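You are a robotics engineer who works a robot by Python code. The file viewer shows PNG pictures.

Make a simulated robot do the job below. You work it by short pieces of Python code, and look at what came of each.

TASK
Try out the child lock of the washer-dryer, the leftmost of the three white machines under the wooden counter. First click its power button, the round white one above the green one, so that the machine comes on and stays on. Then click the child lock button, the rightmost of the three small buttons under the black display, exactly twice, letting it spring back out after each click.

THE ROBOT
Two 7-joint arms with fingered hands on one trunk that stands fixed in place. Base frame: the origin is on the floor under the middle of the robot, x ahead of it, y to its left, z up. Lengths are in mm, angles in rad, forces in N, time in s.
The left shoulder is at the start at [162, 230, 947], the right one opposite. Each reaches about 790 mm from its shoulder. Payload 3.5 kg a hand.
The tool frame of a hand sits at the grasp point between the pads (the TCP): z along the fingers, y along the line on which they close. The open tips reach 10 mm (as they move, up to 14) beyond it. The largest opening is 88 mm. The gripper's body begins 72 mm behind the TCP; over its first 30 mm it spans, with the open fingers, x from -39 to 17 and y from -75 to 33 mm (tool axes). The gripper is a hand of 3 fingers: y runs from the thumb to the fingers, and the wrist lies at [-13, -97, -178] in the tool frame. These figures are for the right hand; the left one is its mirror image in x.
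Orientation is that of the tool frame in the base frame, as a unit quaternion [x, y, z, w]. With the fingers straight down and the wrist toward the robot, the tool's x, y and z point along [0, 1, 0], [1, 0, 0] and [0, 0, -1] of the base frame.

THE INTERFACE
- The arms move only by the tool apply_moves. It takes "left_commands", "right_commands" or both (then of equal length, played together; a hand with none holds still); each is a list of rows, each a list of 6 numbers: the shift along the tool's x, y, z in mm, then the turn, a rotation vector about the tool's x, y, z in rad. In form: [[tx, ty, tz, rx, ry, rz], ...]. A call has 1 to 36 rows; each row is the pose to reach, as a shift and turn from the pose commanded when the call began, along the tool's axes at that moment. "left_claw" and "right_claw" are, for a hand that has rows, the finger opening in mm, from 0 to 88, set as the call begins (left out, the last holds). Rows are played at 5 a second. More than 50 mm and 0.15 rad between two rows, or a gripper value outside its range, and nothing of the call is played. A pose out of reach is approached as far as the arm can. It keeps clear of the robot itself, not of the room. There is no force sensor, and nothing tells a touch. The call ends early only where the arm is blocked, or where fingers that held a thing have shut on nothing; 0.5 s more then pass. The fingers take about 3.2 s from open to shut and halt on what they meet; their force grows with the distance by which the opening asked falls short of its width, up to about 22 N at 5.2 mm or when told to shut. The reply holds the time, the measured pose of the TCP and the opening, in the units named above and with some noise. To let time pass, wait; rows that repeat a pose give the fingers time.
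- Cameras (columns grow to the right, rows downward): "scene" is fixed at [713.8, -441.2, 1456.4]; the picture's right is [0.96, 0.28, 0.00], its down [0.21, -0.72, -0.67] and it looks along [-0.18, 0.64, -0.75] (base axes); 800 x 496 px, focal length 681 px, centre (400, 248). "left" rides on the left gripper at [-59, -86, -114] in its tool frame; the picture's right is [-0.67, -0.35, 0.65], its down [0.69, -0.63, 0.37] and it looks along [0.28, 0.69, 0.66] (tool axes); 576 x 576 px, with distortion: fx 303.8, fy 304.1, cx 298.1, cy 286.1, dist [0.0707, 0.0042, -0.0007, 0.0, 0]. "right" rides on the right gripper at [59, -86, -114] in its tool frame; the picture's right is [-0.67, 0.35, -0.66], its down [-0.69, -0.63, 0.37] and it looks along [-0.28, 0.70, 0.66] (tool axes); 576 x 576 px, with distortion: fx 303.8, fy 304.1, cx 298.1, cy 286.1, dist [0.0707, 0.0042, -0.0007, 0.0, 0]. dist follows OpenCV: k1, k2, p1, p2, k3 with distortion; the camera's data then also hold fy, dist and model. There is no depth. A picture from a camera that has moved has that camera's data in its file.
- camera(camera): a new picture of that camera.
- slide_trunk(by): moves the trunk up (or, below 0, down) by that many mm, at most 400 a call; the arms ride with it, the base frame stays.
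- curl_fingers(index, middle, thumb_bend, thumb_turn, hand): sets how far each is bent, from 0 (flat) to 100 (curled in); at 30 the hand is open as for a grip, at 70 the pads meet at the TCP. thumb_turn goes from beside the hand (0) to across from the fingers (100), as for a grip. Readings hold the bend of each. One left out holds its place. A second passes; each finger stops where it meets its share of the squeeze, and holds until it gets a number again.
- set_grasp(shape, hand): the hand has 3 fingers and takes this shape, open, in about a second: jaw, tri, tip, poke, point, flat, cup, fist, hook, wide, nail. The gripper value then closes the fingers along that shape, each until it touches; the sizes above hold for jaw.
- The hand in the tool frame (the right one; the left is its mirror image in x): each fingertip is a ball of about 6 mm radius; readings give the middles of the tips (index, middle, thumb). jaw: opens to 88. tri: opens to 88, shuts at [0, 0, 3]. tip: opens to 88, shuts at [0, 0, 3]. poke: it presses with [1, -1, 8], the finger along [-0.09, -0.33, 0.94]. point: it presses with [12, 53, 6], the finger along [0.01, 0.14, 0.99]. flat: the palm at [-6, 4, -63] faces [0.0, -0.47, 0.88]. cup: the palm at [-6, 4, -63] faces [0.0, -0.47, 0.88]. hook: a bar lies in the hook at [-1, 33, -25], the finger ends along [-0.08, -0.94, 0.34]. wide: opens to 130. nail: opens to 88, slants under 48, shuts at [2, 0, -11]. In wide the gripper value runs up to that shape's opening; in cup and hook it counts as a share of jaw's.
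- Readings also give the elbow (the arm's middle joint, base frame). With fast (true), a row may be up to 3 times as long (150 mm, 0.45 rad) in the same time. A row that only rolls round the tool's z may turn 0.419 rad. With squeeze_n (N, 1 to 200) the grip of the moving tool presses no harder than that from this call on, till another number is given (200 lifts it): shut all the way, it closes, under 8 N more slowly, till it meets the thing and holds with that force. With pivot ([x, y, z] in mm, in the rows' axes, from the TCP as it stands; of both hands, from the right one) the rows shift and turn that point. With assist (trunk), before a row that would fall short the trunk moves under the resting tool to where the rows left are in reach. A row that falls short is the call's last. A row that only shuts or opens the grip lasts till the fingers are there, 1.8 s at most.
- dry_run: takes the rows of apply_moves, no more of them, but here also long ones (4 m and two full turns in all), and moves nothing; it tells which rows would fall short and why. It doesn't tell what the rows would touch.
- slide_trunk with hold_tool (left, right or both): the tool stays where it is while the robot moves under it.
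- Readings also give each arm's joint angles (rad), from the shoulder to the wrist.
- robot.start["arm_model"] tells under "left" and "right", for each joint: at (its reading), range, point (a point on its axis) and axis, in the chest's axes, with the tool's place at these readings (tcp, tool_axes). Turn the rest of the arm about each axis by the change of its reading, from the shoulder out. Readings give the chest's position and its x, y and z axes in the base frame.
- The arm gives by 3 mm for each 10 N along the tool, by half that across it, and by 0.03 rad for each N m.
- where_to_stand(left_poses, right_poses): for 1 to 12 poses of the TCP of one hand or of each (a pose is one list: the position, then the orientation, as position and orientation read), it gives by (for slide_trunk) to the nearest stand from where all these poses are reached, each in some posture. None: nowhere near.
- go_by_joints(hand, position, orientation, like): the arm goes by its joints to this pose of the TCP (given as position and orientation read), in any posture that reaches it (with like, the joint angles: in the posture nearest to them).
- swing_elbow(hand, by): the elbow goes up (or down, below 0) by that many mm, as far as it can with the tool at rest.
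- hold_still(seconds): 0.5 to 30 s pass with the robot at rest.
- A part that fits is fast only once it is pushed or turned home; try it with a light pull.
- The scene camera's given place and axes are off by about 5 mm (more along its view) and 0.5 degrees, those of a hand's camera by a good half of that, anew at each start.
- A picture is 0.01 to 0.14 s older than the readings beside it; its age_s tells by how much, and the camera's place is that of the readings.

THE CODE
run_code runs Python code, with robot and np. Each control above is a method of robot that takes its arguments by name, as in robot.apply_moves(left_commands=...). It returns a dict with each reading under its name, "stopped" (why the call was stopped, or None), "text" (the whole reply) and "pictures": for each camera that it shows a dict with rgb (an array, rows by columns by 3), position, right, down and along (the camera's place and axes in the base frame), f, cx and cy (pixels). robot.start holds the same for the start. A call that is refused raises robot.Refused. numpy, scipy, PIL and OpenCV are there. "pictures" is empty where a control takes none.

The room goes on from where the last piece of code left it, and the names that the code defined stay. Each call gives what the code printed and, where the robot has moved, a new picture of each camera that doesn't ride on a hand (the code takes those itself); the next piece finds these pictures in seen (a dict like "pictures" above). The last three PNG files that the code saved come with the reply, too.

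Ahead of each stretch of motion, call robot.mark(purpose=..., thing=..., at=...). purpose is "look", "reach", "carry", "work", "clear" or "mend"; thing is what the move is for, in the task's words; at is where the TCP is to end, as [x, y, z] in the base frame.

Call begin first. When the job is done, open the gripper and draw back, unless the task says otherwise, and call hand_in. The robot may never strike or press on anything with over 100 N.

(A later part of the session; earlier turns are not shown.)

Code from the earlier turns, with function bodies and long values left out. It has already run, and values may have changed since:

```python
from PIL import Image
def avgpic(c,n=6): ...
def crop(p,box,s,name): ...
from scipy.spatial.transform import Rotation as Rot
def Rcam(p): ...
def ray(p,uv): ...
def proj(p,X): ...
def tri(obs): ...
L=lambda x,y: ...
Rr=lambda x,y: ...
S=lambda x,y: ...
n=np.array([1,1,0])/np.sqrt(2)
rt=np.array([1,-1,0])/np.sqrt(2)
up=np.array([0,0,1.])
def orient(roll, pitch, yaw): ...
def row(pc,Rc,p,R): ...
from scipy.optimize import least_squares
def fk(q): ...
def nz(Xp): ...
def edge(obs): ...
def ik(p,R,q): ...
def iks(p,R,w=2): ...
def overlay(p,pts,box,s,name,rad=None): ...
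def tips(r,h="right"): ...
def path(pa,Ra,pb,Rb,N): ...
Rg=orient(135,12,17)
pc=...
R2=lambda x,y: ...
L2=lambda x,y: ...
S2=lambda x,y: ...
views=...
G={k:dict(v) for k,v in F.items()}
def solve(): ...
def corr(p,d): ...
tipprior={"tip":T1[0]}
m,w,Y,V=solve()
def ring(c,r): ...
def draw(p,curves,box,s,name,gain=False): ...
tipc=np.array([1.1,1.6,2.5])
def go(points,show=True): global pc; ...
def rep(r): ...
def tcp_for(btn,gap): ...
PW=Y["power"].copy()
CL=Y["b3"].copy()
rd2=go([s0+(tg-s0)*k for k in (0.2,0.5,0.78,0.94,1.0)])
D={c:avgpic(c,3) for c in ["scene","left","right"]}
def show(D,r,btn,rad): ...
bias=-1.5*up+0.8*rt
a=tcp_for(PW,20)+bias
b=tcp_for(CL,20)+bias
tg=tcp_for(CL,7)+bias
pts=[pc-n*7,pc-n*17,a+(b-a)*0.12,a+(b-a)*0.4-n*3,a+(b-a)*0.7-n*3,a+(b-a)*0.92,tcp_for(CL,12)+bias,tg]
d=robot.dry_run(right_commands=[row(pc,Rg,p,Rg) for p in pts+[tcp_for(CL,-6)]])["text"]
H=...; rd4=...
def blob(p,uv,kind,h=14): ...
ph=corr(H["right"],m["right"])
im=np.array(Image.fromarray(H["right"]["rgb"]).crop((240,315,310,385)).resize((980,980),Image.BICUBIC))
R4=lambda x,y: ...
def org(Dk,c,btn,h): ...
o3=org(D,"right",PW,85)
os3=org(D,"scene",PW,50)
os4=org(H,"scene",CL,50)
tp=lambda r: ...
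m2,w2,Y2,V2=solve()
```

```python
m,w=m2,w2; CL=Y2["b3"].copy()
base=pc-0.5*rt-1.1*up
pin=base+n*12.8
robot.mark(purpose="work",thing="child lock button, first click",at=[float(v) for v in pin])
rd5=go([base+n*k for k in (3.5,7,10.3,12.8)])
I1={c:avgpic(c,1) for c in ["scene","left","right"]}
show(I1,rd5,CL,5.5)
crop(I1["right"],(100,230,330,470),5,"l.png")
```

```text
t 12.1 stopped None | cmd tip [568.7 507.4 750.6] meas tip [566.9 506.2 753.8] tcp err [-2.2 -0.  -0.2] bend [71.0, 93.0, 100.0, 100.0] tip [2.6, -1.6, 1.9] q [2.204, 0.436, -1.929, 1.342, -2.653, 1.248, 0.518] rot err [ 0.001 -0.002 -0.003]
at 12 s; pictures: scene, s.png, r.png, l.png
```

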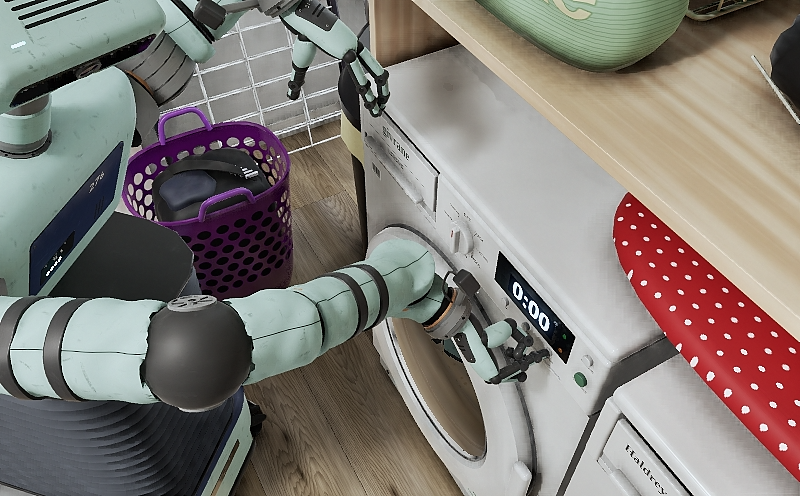

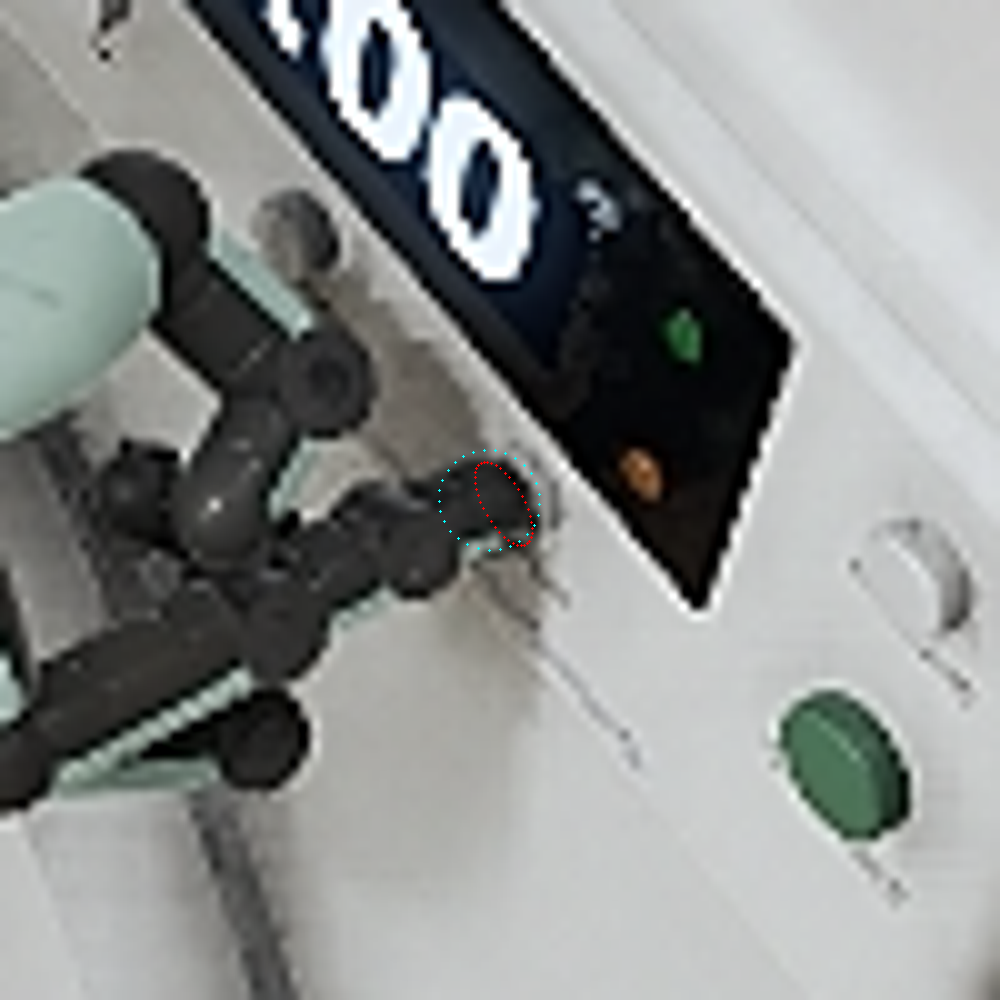

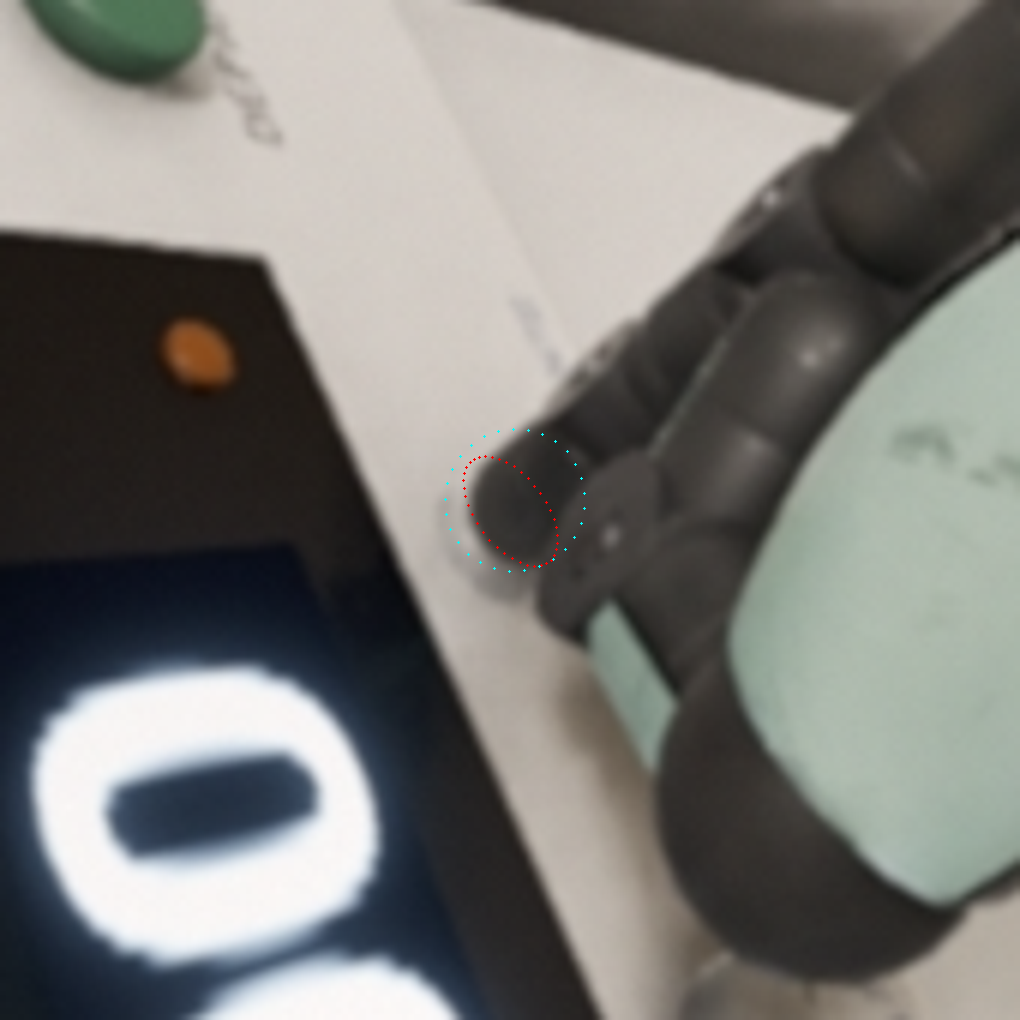

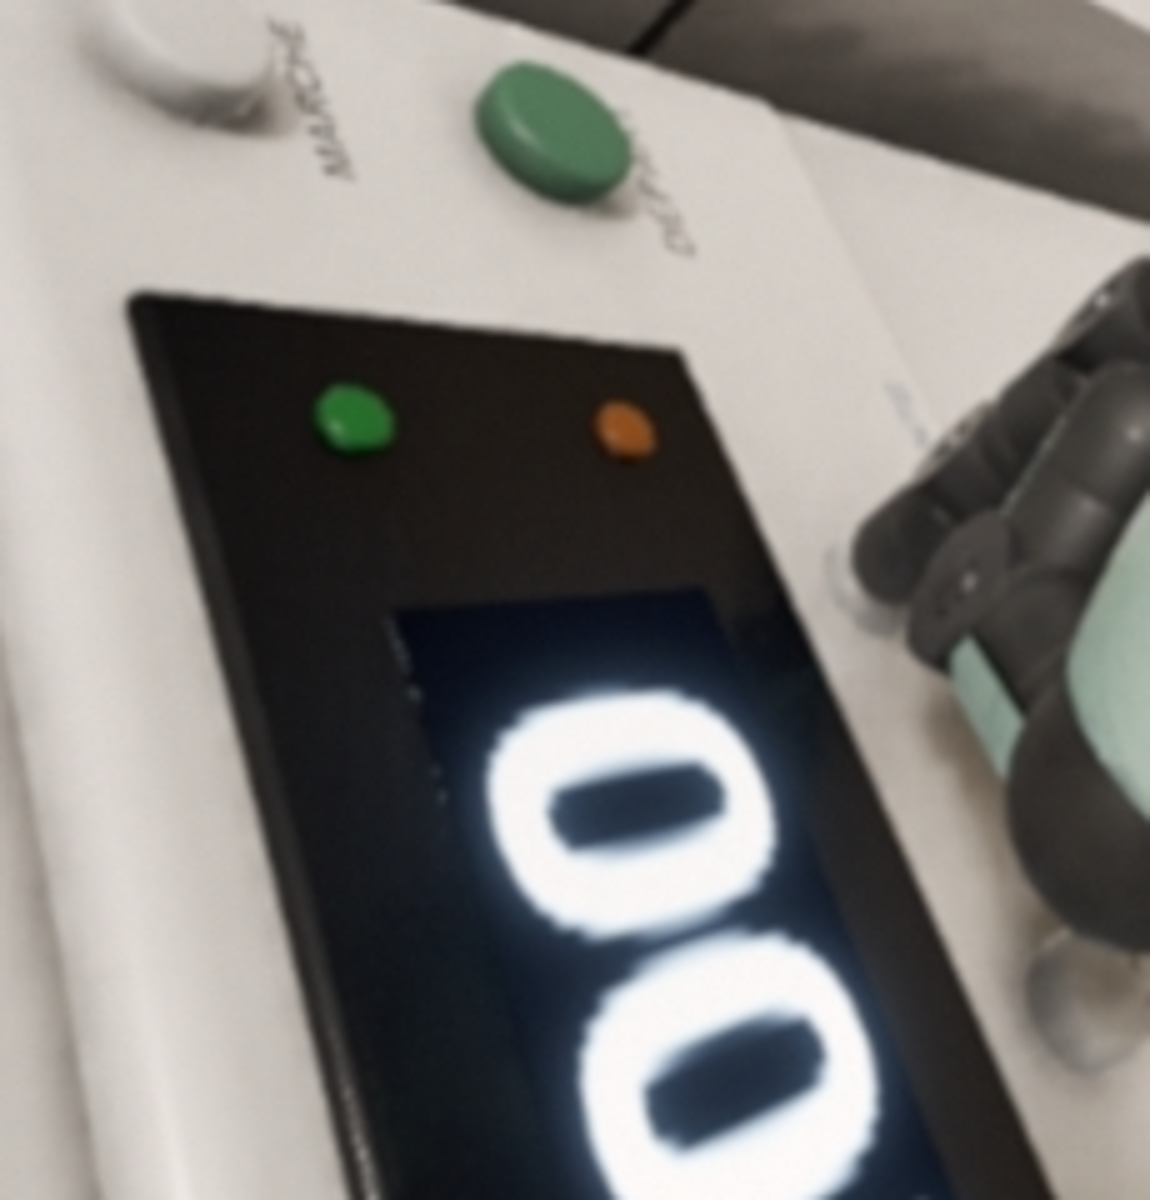

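```python
def leds(p):
    q=corr(p,m["right"]); out=[]
    for k,kind,h in [("ledG","g",16),("ledO","o",14),("green","g",24)]:
        u=blob(q,proj(q,Y2[k]),kind,h); out.append(blob(q,u,kind,h))
    return np.array(out)
Lp=np.array([Y2["ledG"],Y2["ledO"],Y2["green"]+2*n])
ref=leds(H["right"])-proj(V2["r4"],Lp)
def vis_tip(p):
    o=leds(p)-ref
    def f(d):
        q=dict(V2["r4"]); q["position"]=q["position"]+d; return (proj(q,Lp)-o).ravel()
    s=least_squares(f,np.zeros(3)); return nz(Y2["tip4"]+s.x),np.abs(s.fun).max().round(2)
print("before",vis_tip(I1["right"]))
pin=base+n*15.3
robot.mark(purpose="work",thing="child lock button, first click",at=[float(v) for v in pin])
rd6=go([pin])
I2={c:avgpic(c,1) for c in ["scene","left","right"]}
print("after",vis_tip(I2["right"]))
show(I2,rd6,CL,5.5)
crop(I2["right"],(100,230,330,470),5,"l.png")
```

```text
before (array([566.1, 506.9, 751.8]), np.float64(0.24))
t 12.6 stopped None | cmd tip [571.2 507.4 750.6] meas tip [566.2 506.6 754.4] tcp err [-5.9 -0.7  2. ] bend [71.0, 93.0, 100.0, 100.0] tip [2.3, 0.1, 2.9] q [2.201, 0.431, -1.927, 1.335, -2.651, 1.246, 0.515] rot err [ 0.     0.003 -0.001]
after (array([565.7, 506.7, 752.6]), np.float64(0.24))
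at 13 s; pictures: scene, s.png, r.png, l.png
```

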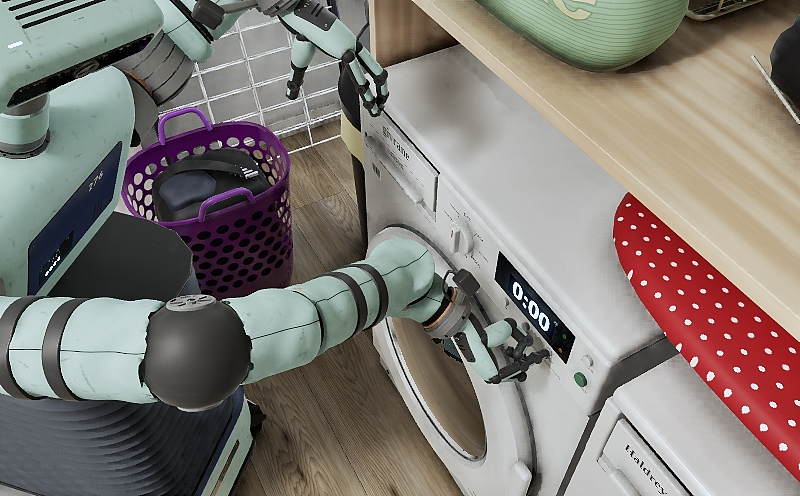

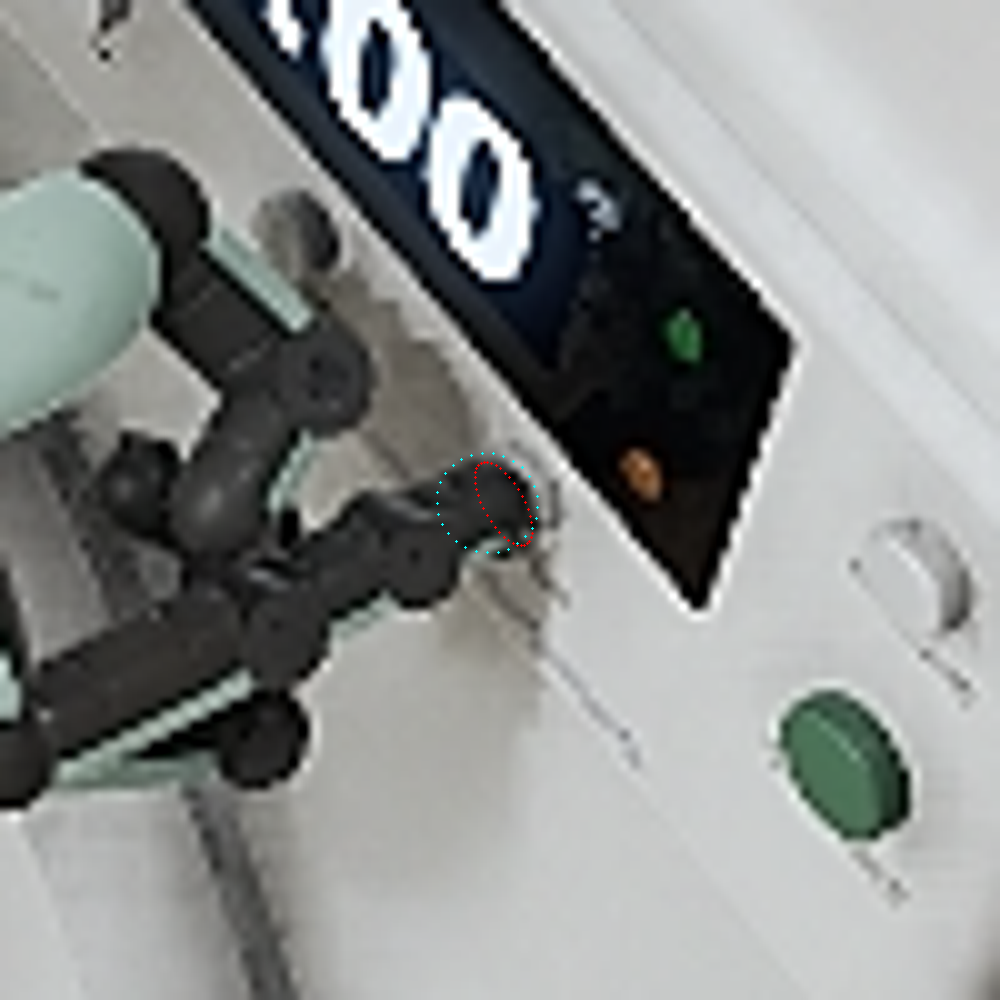

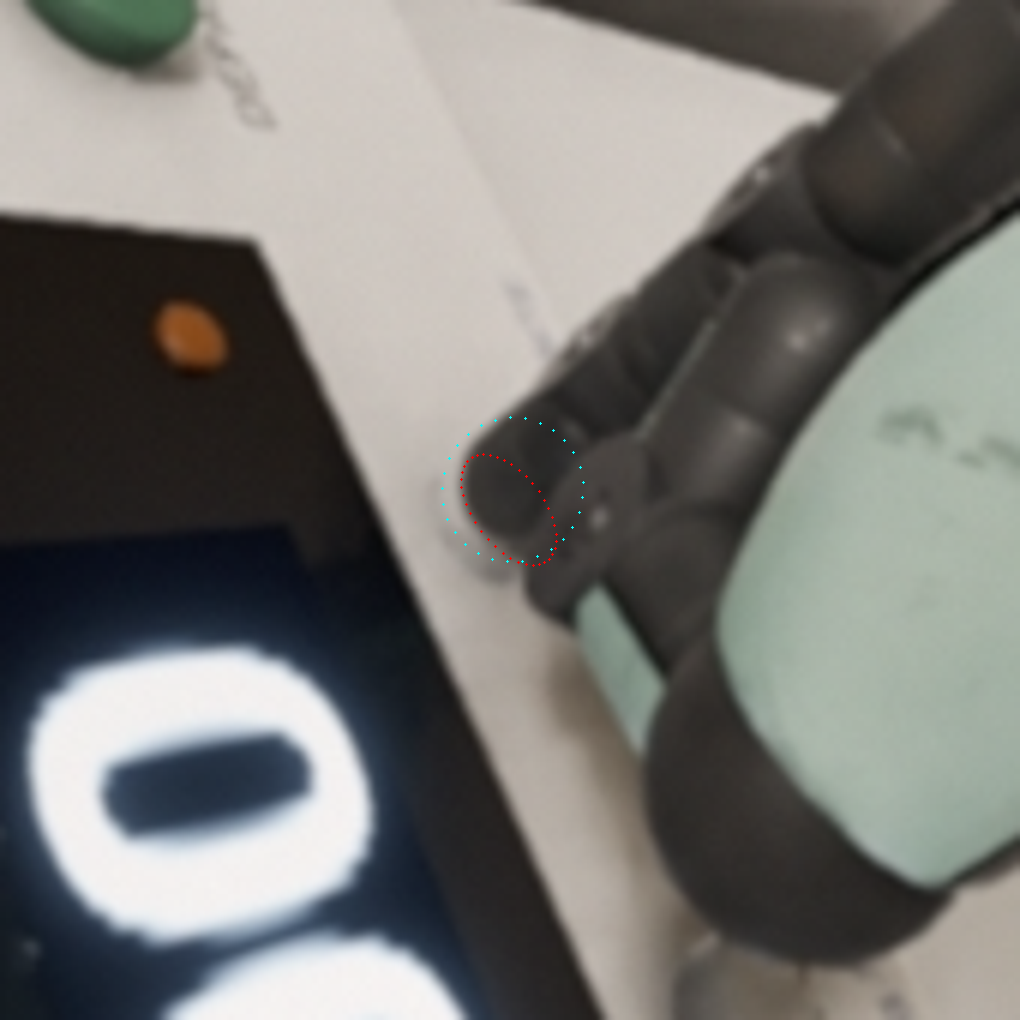

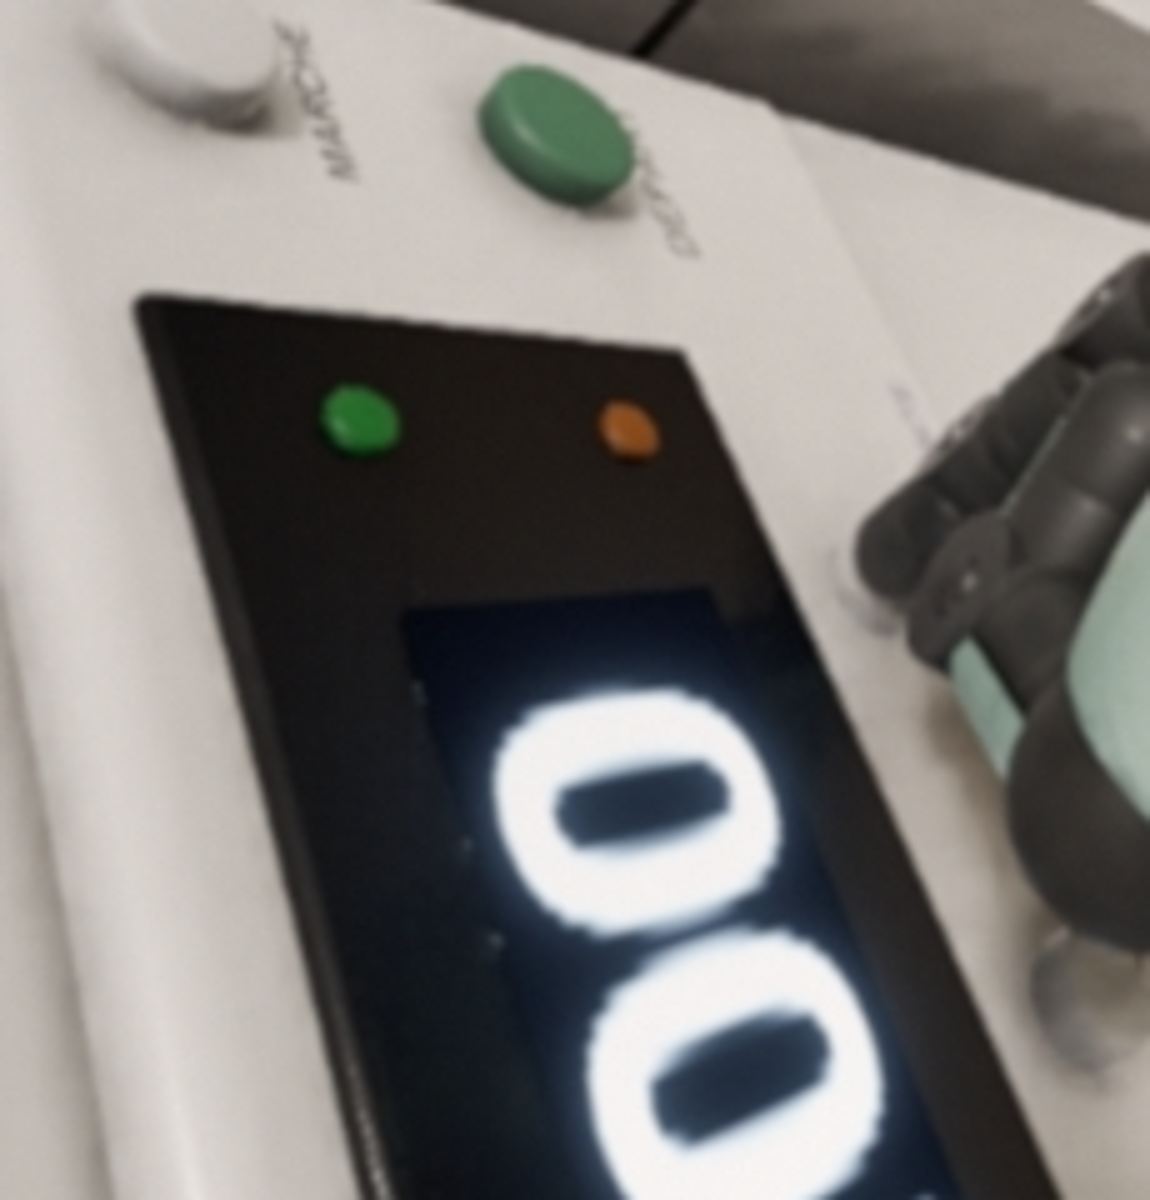

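```python
robot.mark(purpose="work",thing="child lock button, let it spring back",at=[float(v) for v in base])
rd7=go([base+n*8,base])
J={c:avgpic(c,2) for c in ["scene","left","right"]}
print(vis_tip(J["right"]))
show(J,rd7,CL,5.5)
crop(J["right"],(100,230,330,470),5,"l.png")
```

```text
t 13.4 stopped None | cmd tip [555.9 507.4 750.6] meas tip [555.  505.1 753.1] tcp err [-0.9 -2.6  1.5] bend [71.0, 93.0, 100.0, 100.0] tip [2.0, 1.1, 2.4] q [2.217, 0.466, -1.937, 1.412, -2.679, 1.272, 0.546] rot err [ 0.001 -0.    -0.004]
(array([555.5, 505.4, 752.5]), np.float64(0.07))
at 13 s; pictures: scene, s.png, r.png, l.png
```

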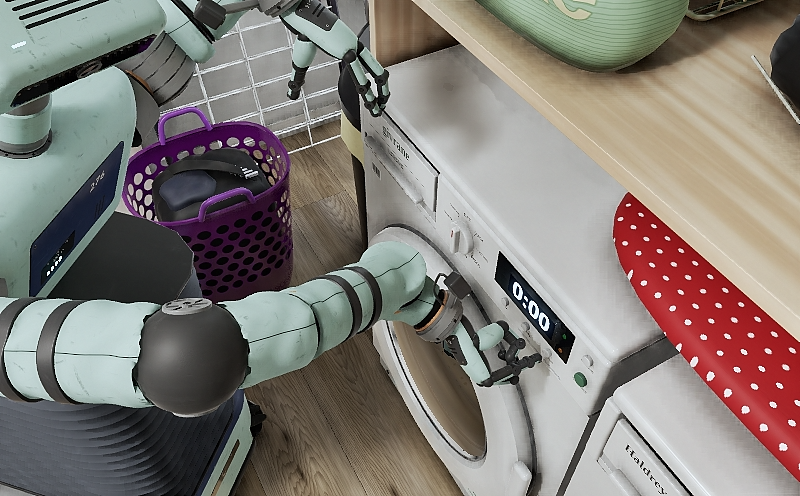

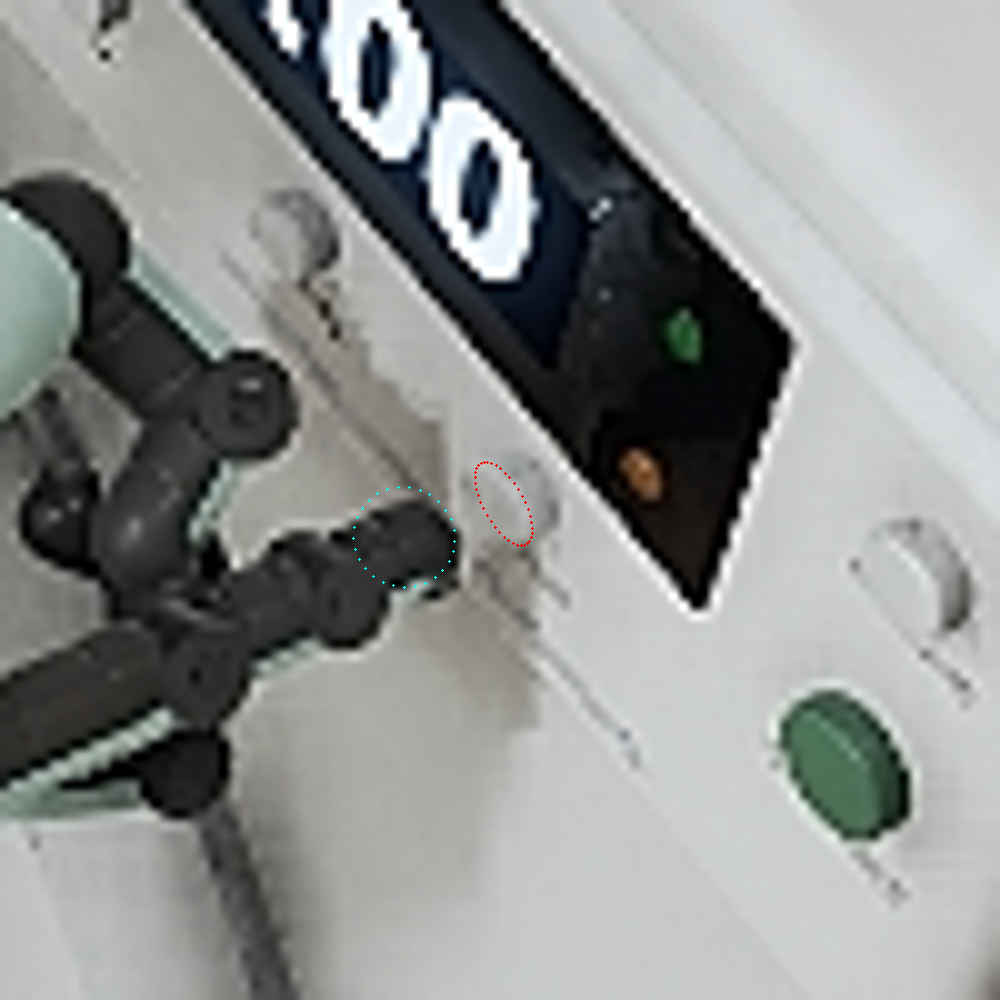

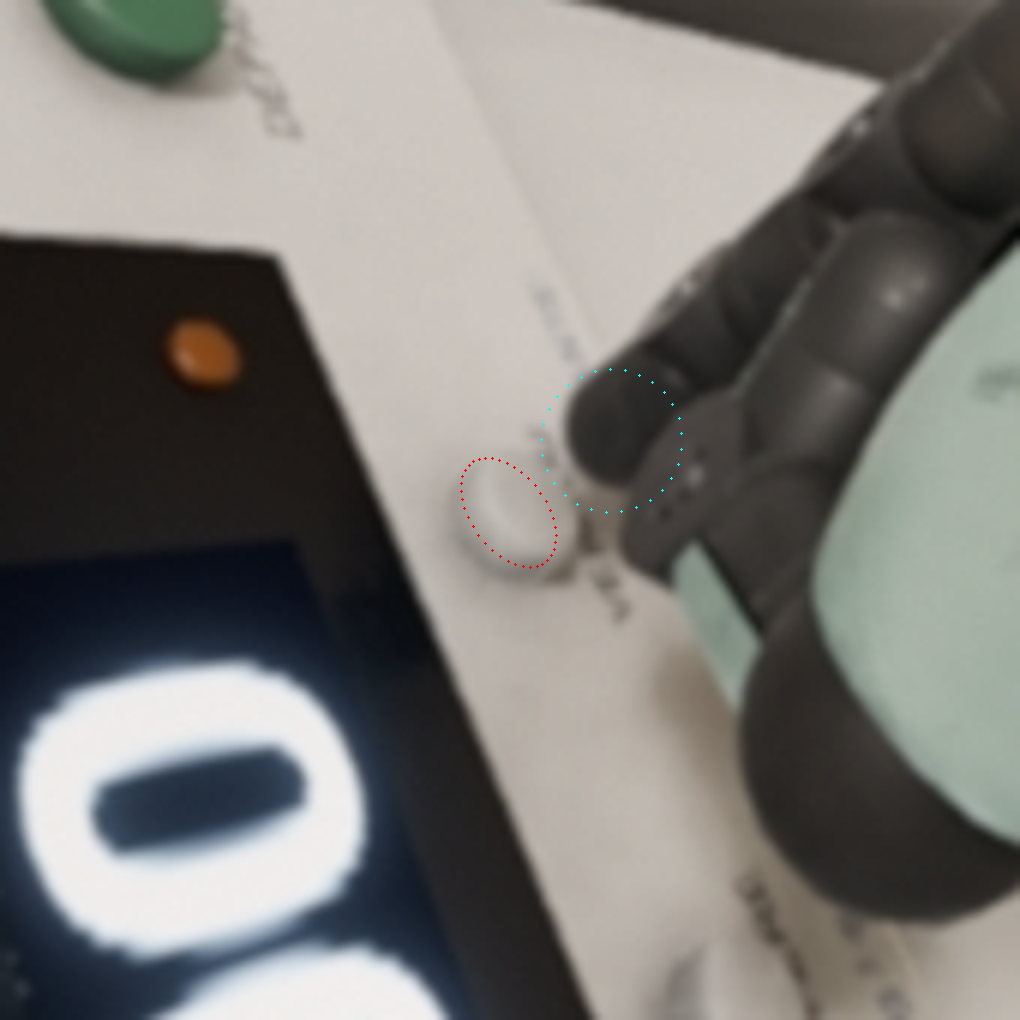

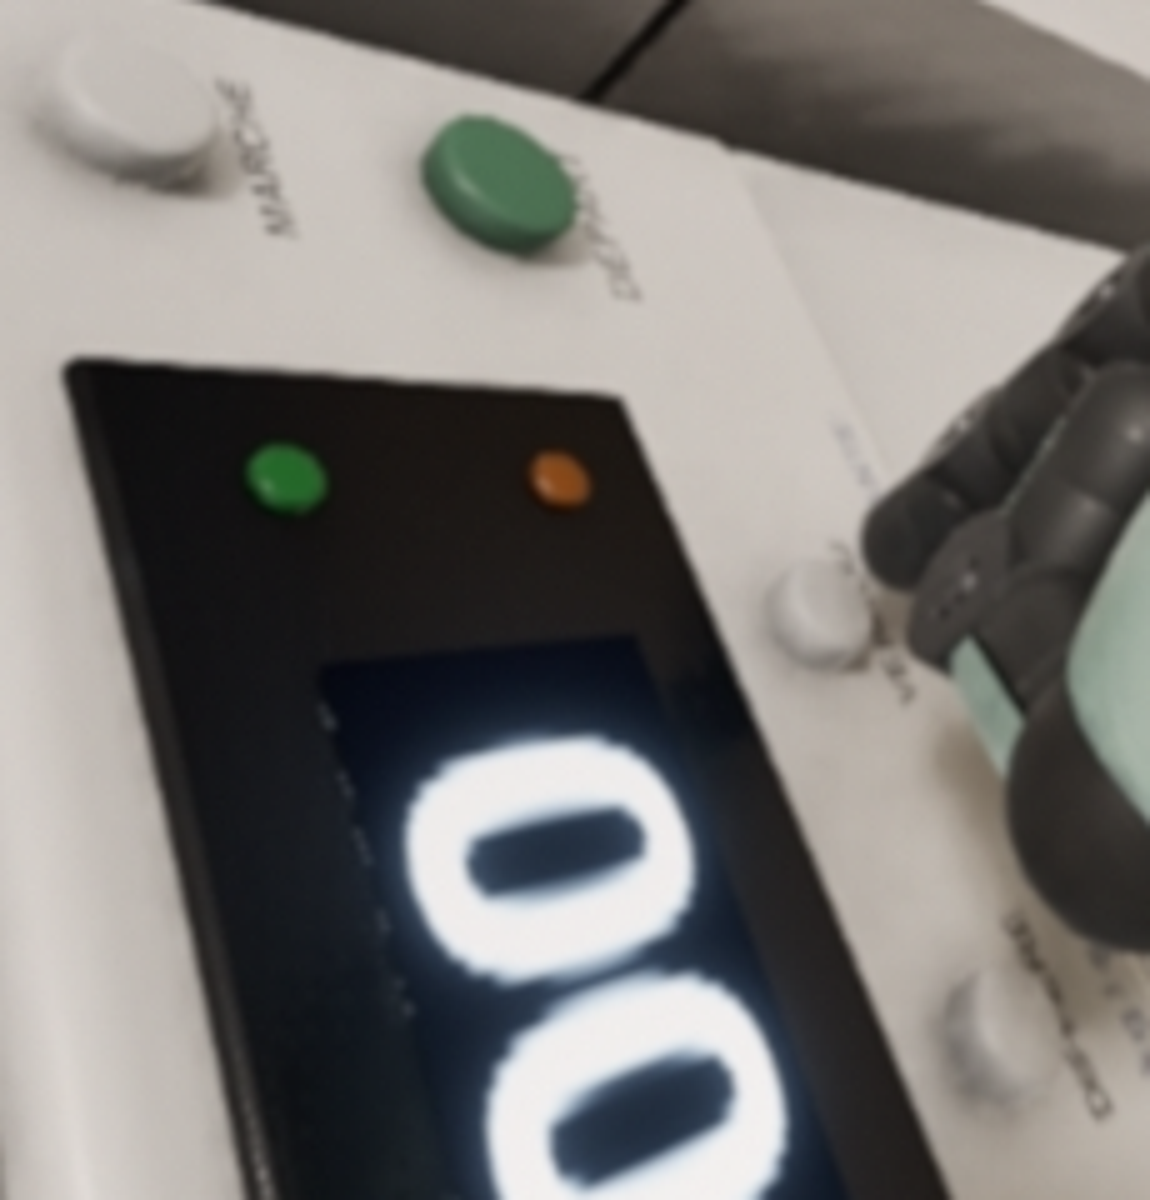

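```python
pin=base+n*14.8
robot.mark(purpose="work",thing="child lock button, second click",at=[float(v) for v in pin])
rd8=go([base+n*k for k in (4,8,11.8,14.8)])
K2={c:avgpic(c,1) for c in ["scene","left","right"]}
print(vis_tip(K2["right"]))
show(K2,rd8,CL,5.5)
crop(K2["right"],(100,230,330,470),5,"l.png")
```

```text
t 14.6 stopped None | cmd tip [570.7 507.4 750.6] meas tip [567.5 505.5 752.7] tcp err [-4.3 -1.9  0.5] bend [71.0, 93.0, 100.0, 100.0] tip [2.2, 0.2, 3.2] q [2.201, 0.431, -1.925, 1.335, -2.651, 1.251, 0.513] rot err [ 0.     0.003 -0.001]
(array([566.1, 506.2, 752. ]), np.float64(0.29))
at 15 s; pictures: scene, s.png, r.png, l.png
```

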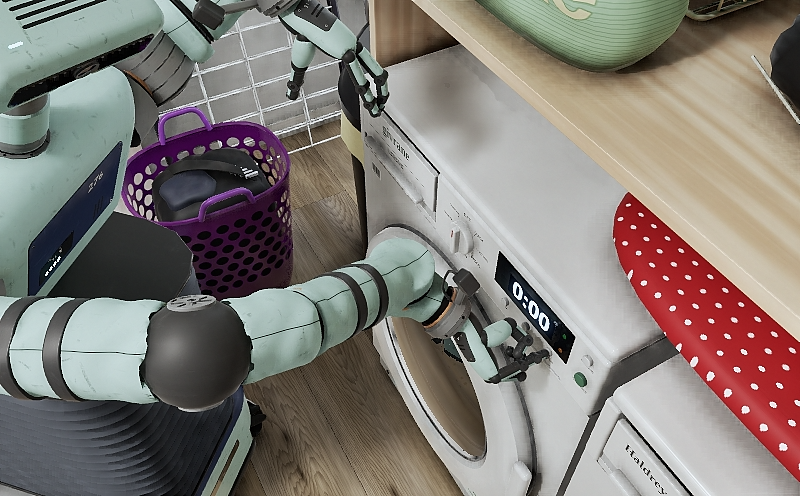

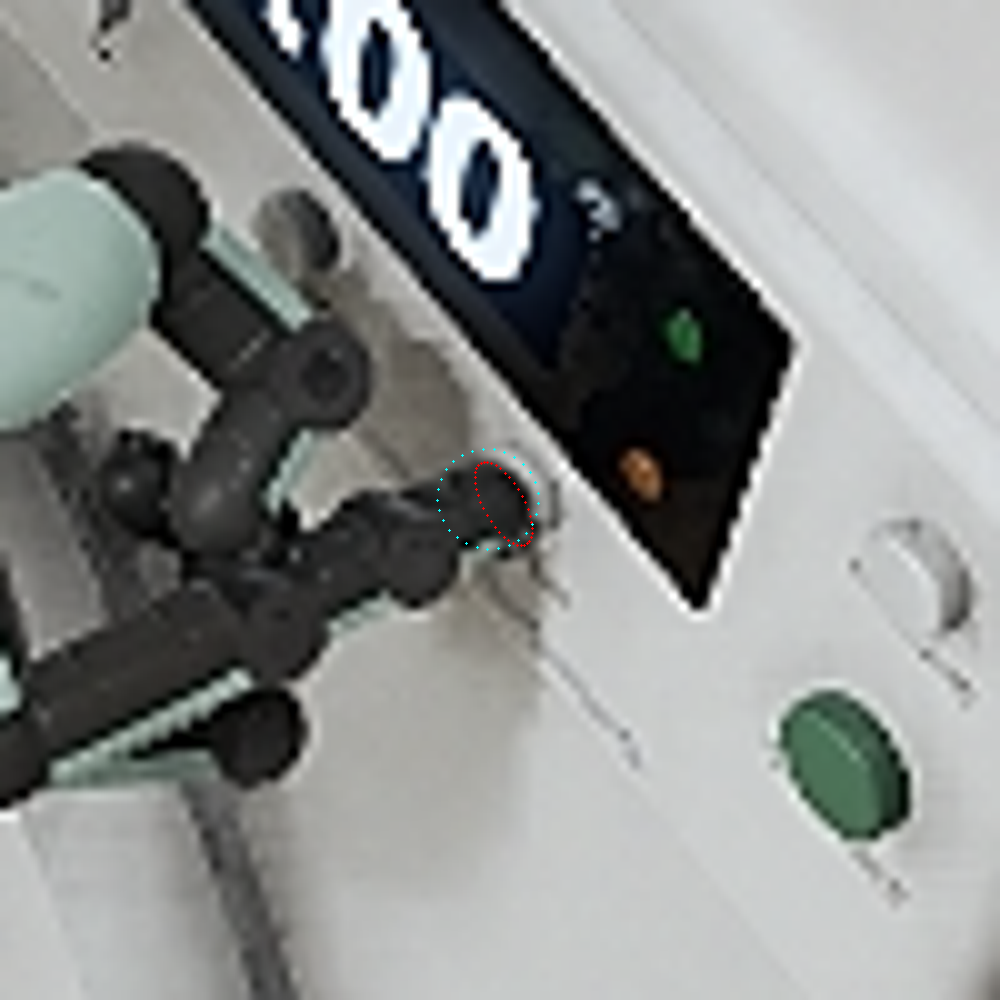

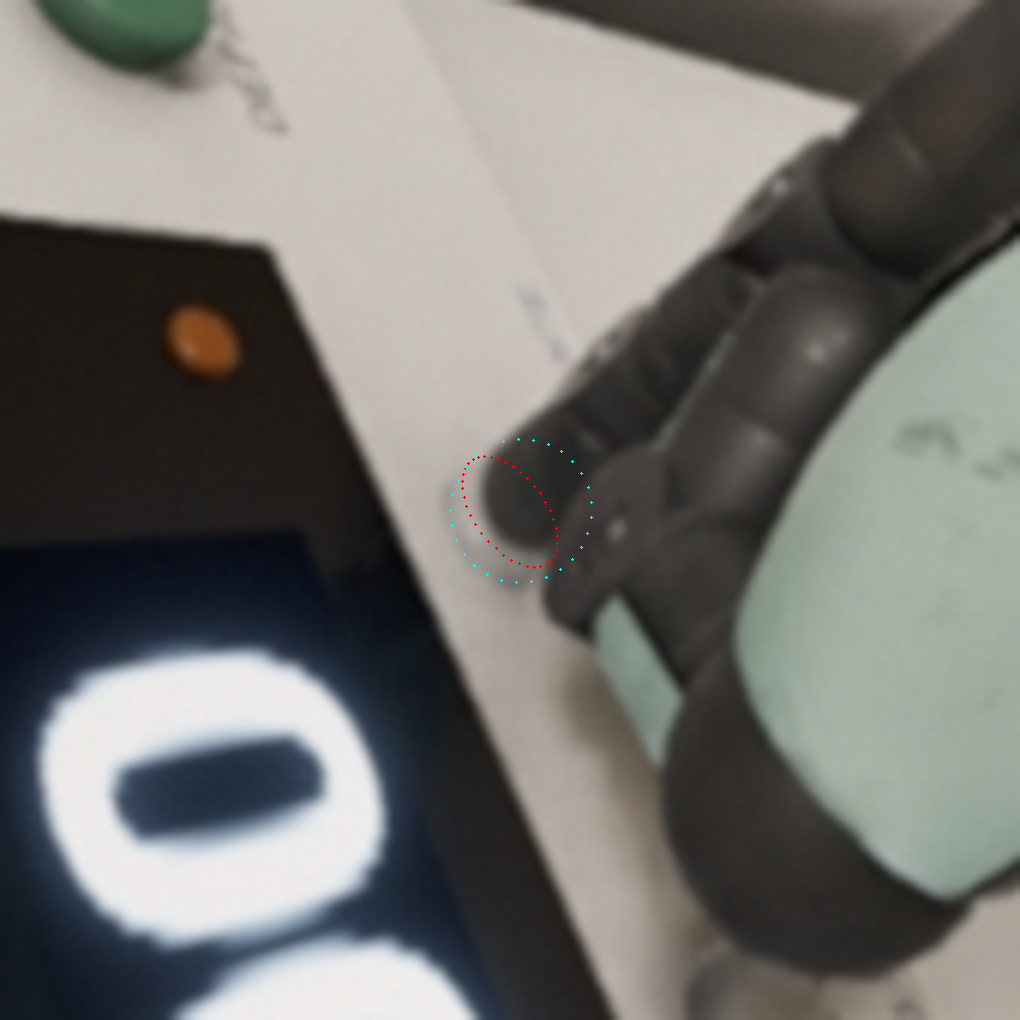

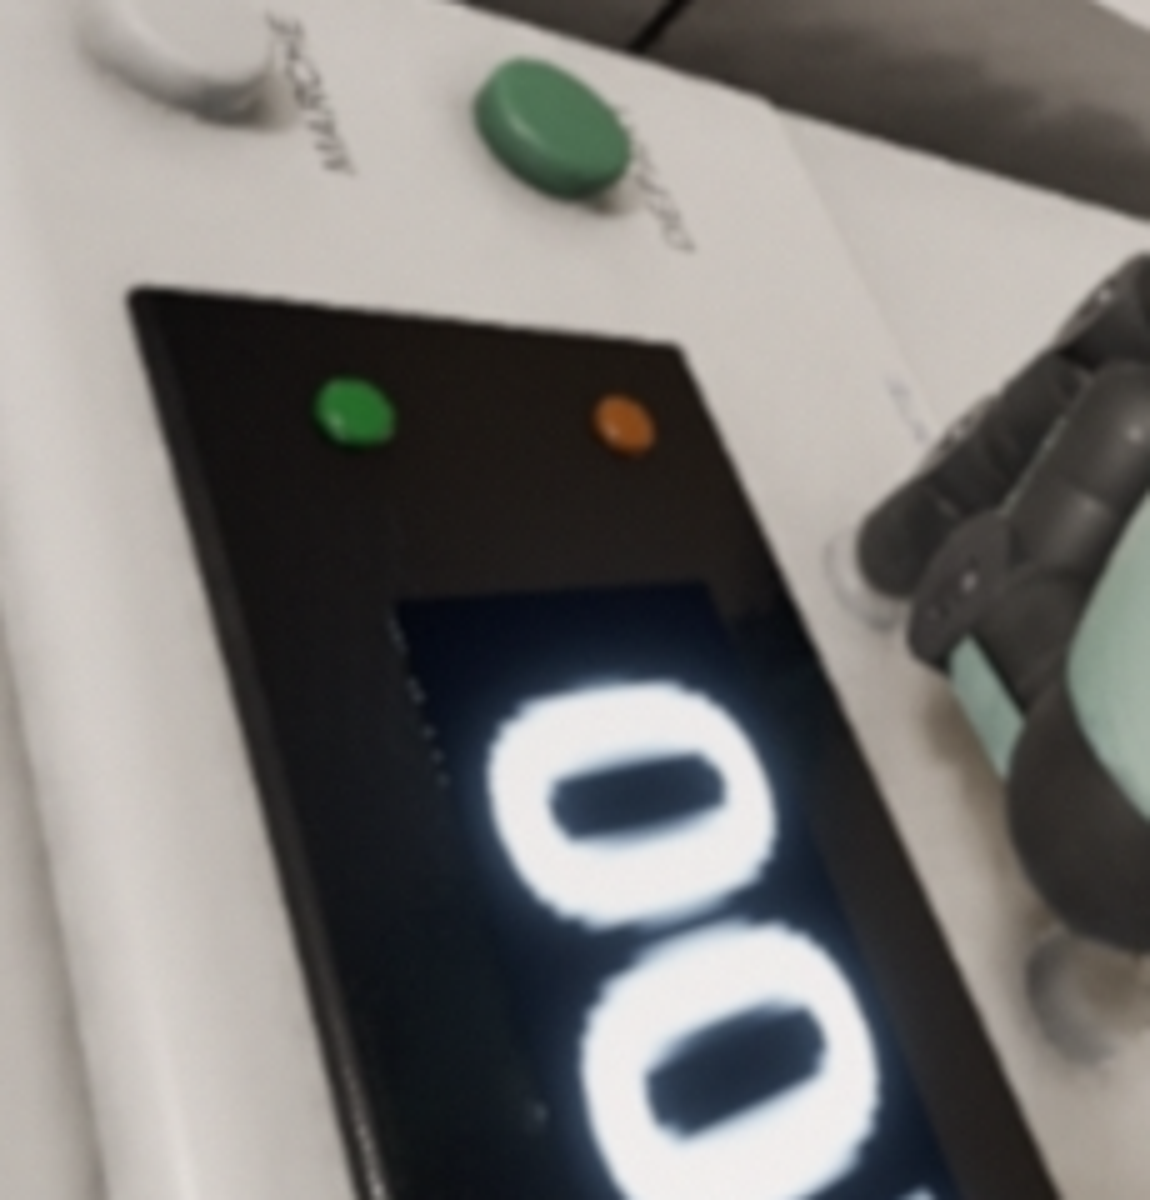

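```python
end=base-n*100+up*45+rt*25
pts=[base+n*6,base-n*8]+[base-n*8+(end-base+n*8)*k for k in (0.25,0.58,0.86,1.0)]
d=robot.dry_run(right_commands=[row(pc,Rg,p,Rg) for p in pts])["text"]; print(d)
if d.startswith("every row"):
    robot.mark(purpose="clear",thing="child lock button",at=[float(v) for v in end])
    rd9=go(pts)
    r=robot.set_grasp(shape="jaw",hand="right"); print(r["text"])
    Z={c:avgpic(c,2) for c in ["scene","left","right"]}
    crop(Z["scene"],(480,240,620,420),7,"s.png")
    Image.fromarray(Z["right"]["rgb"]).resize((1152,1152),Image.BICUBIC).save("r.png")
    Image.fromarray(Z["left"]["rgb"]).resize((1152,1152),Image.BICUBIC).save("l.png")
```

```text
every row is in reach
right fingertips at the last pose, as now bent (base frame): [[698.0, -53.0, 799.0], [657.0, -65.0, 803.0], [666.0, -70.0, 811.0]]
t 16.3 stopped None | cmd tip [455.9 532.4 795.6] meas tip [456.7 531.4 795.4] tcp err [ 0.6  0.3 -1.6] bend [71.0, 93.0, 100.0, 100.0] tip [1.2, -0.2, 2.1] q [2.346, 0.801, -2.009, 1.885, -2.773, 1.349, 0.632] rot err [ 0.002 -0.003 -0.002]
time: 17.2
left_position: [468.7, 144.8, 999.2]
left_orientation: [0.706, 0.708, -0.001, 0.0]
left_width: 87.7
left_shape: jaw
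left_bend: [30.0, 30.0, 30.0, 97.0]
left_fingertips: [[-5.0, 48.4, 2.2], [8.7, 51.0, 2.6], [0.1, -49.8, 2.0]]
left_joint angles: [2.468, 1.372, -1.112, 2.203, 2.452, -2.143, 2.143]
left_elbow: [333.3, 431.3, 1096.5]
right_position: [696.3, -53.2, 795.3]
right_orientation: [0.769, -0.113, 0.506, -0.374]
right_width: 79.3
right_shape: jaw
right_bend: [33.0, 36.0, 34.0, 97.0]
right_fingertips: [[4.5, 44.6, 3.9], [-9.2, 42.5, 4.0], [-0.2, -46.8, 2.3]]
right_joint angles: [2.346, 0.801, -2.009, 1.885, -2.772, 1.351, 0.63]
right_elbow: [438.0, -289.4, 1051.5]
trunk travel left (down, up): [-42.0, 412.0]
chest position: [104.3, -1.1, 938.4]
chest axes: [[0.9015, -0.0002, -0.4328], [0.0, 1.0, -0.0005], [0.4328, 0.0005, 0.9015]]
at 17 s; pictures: scene, s.png, r.png, l.png
```

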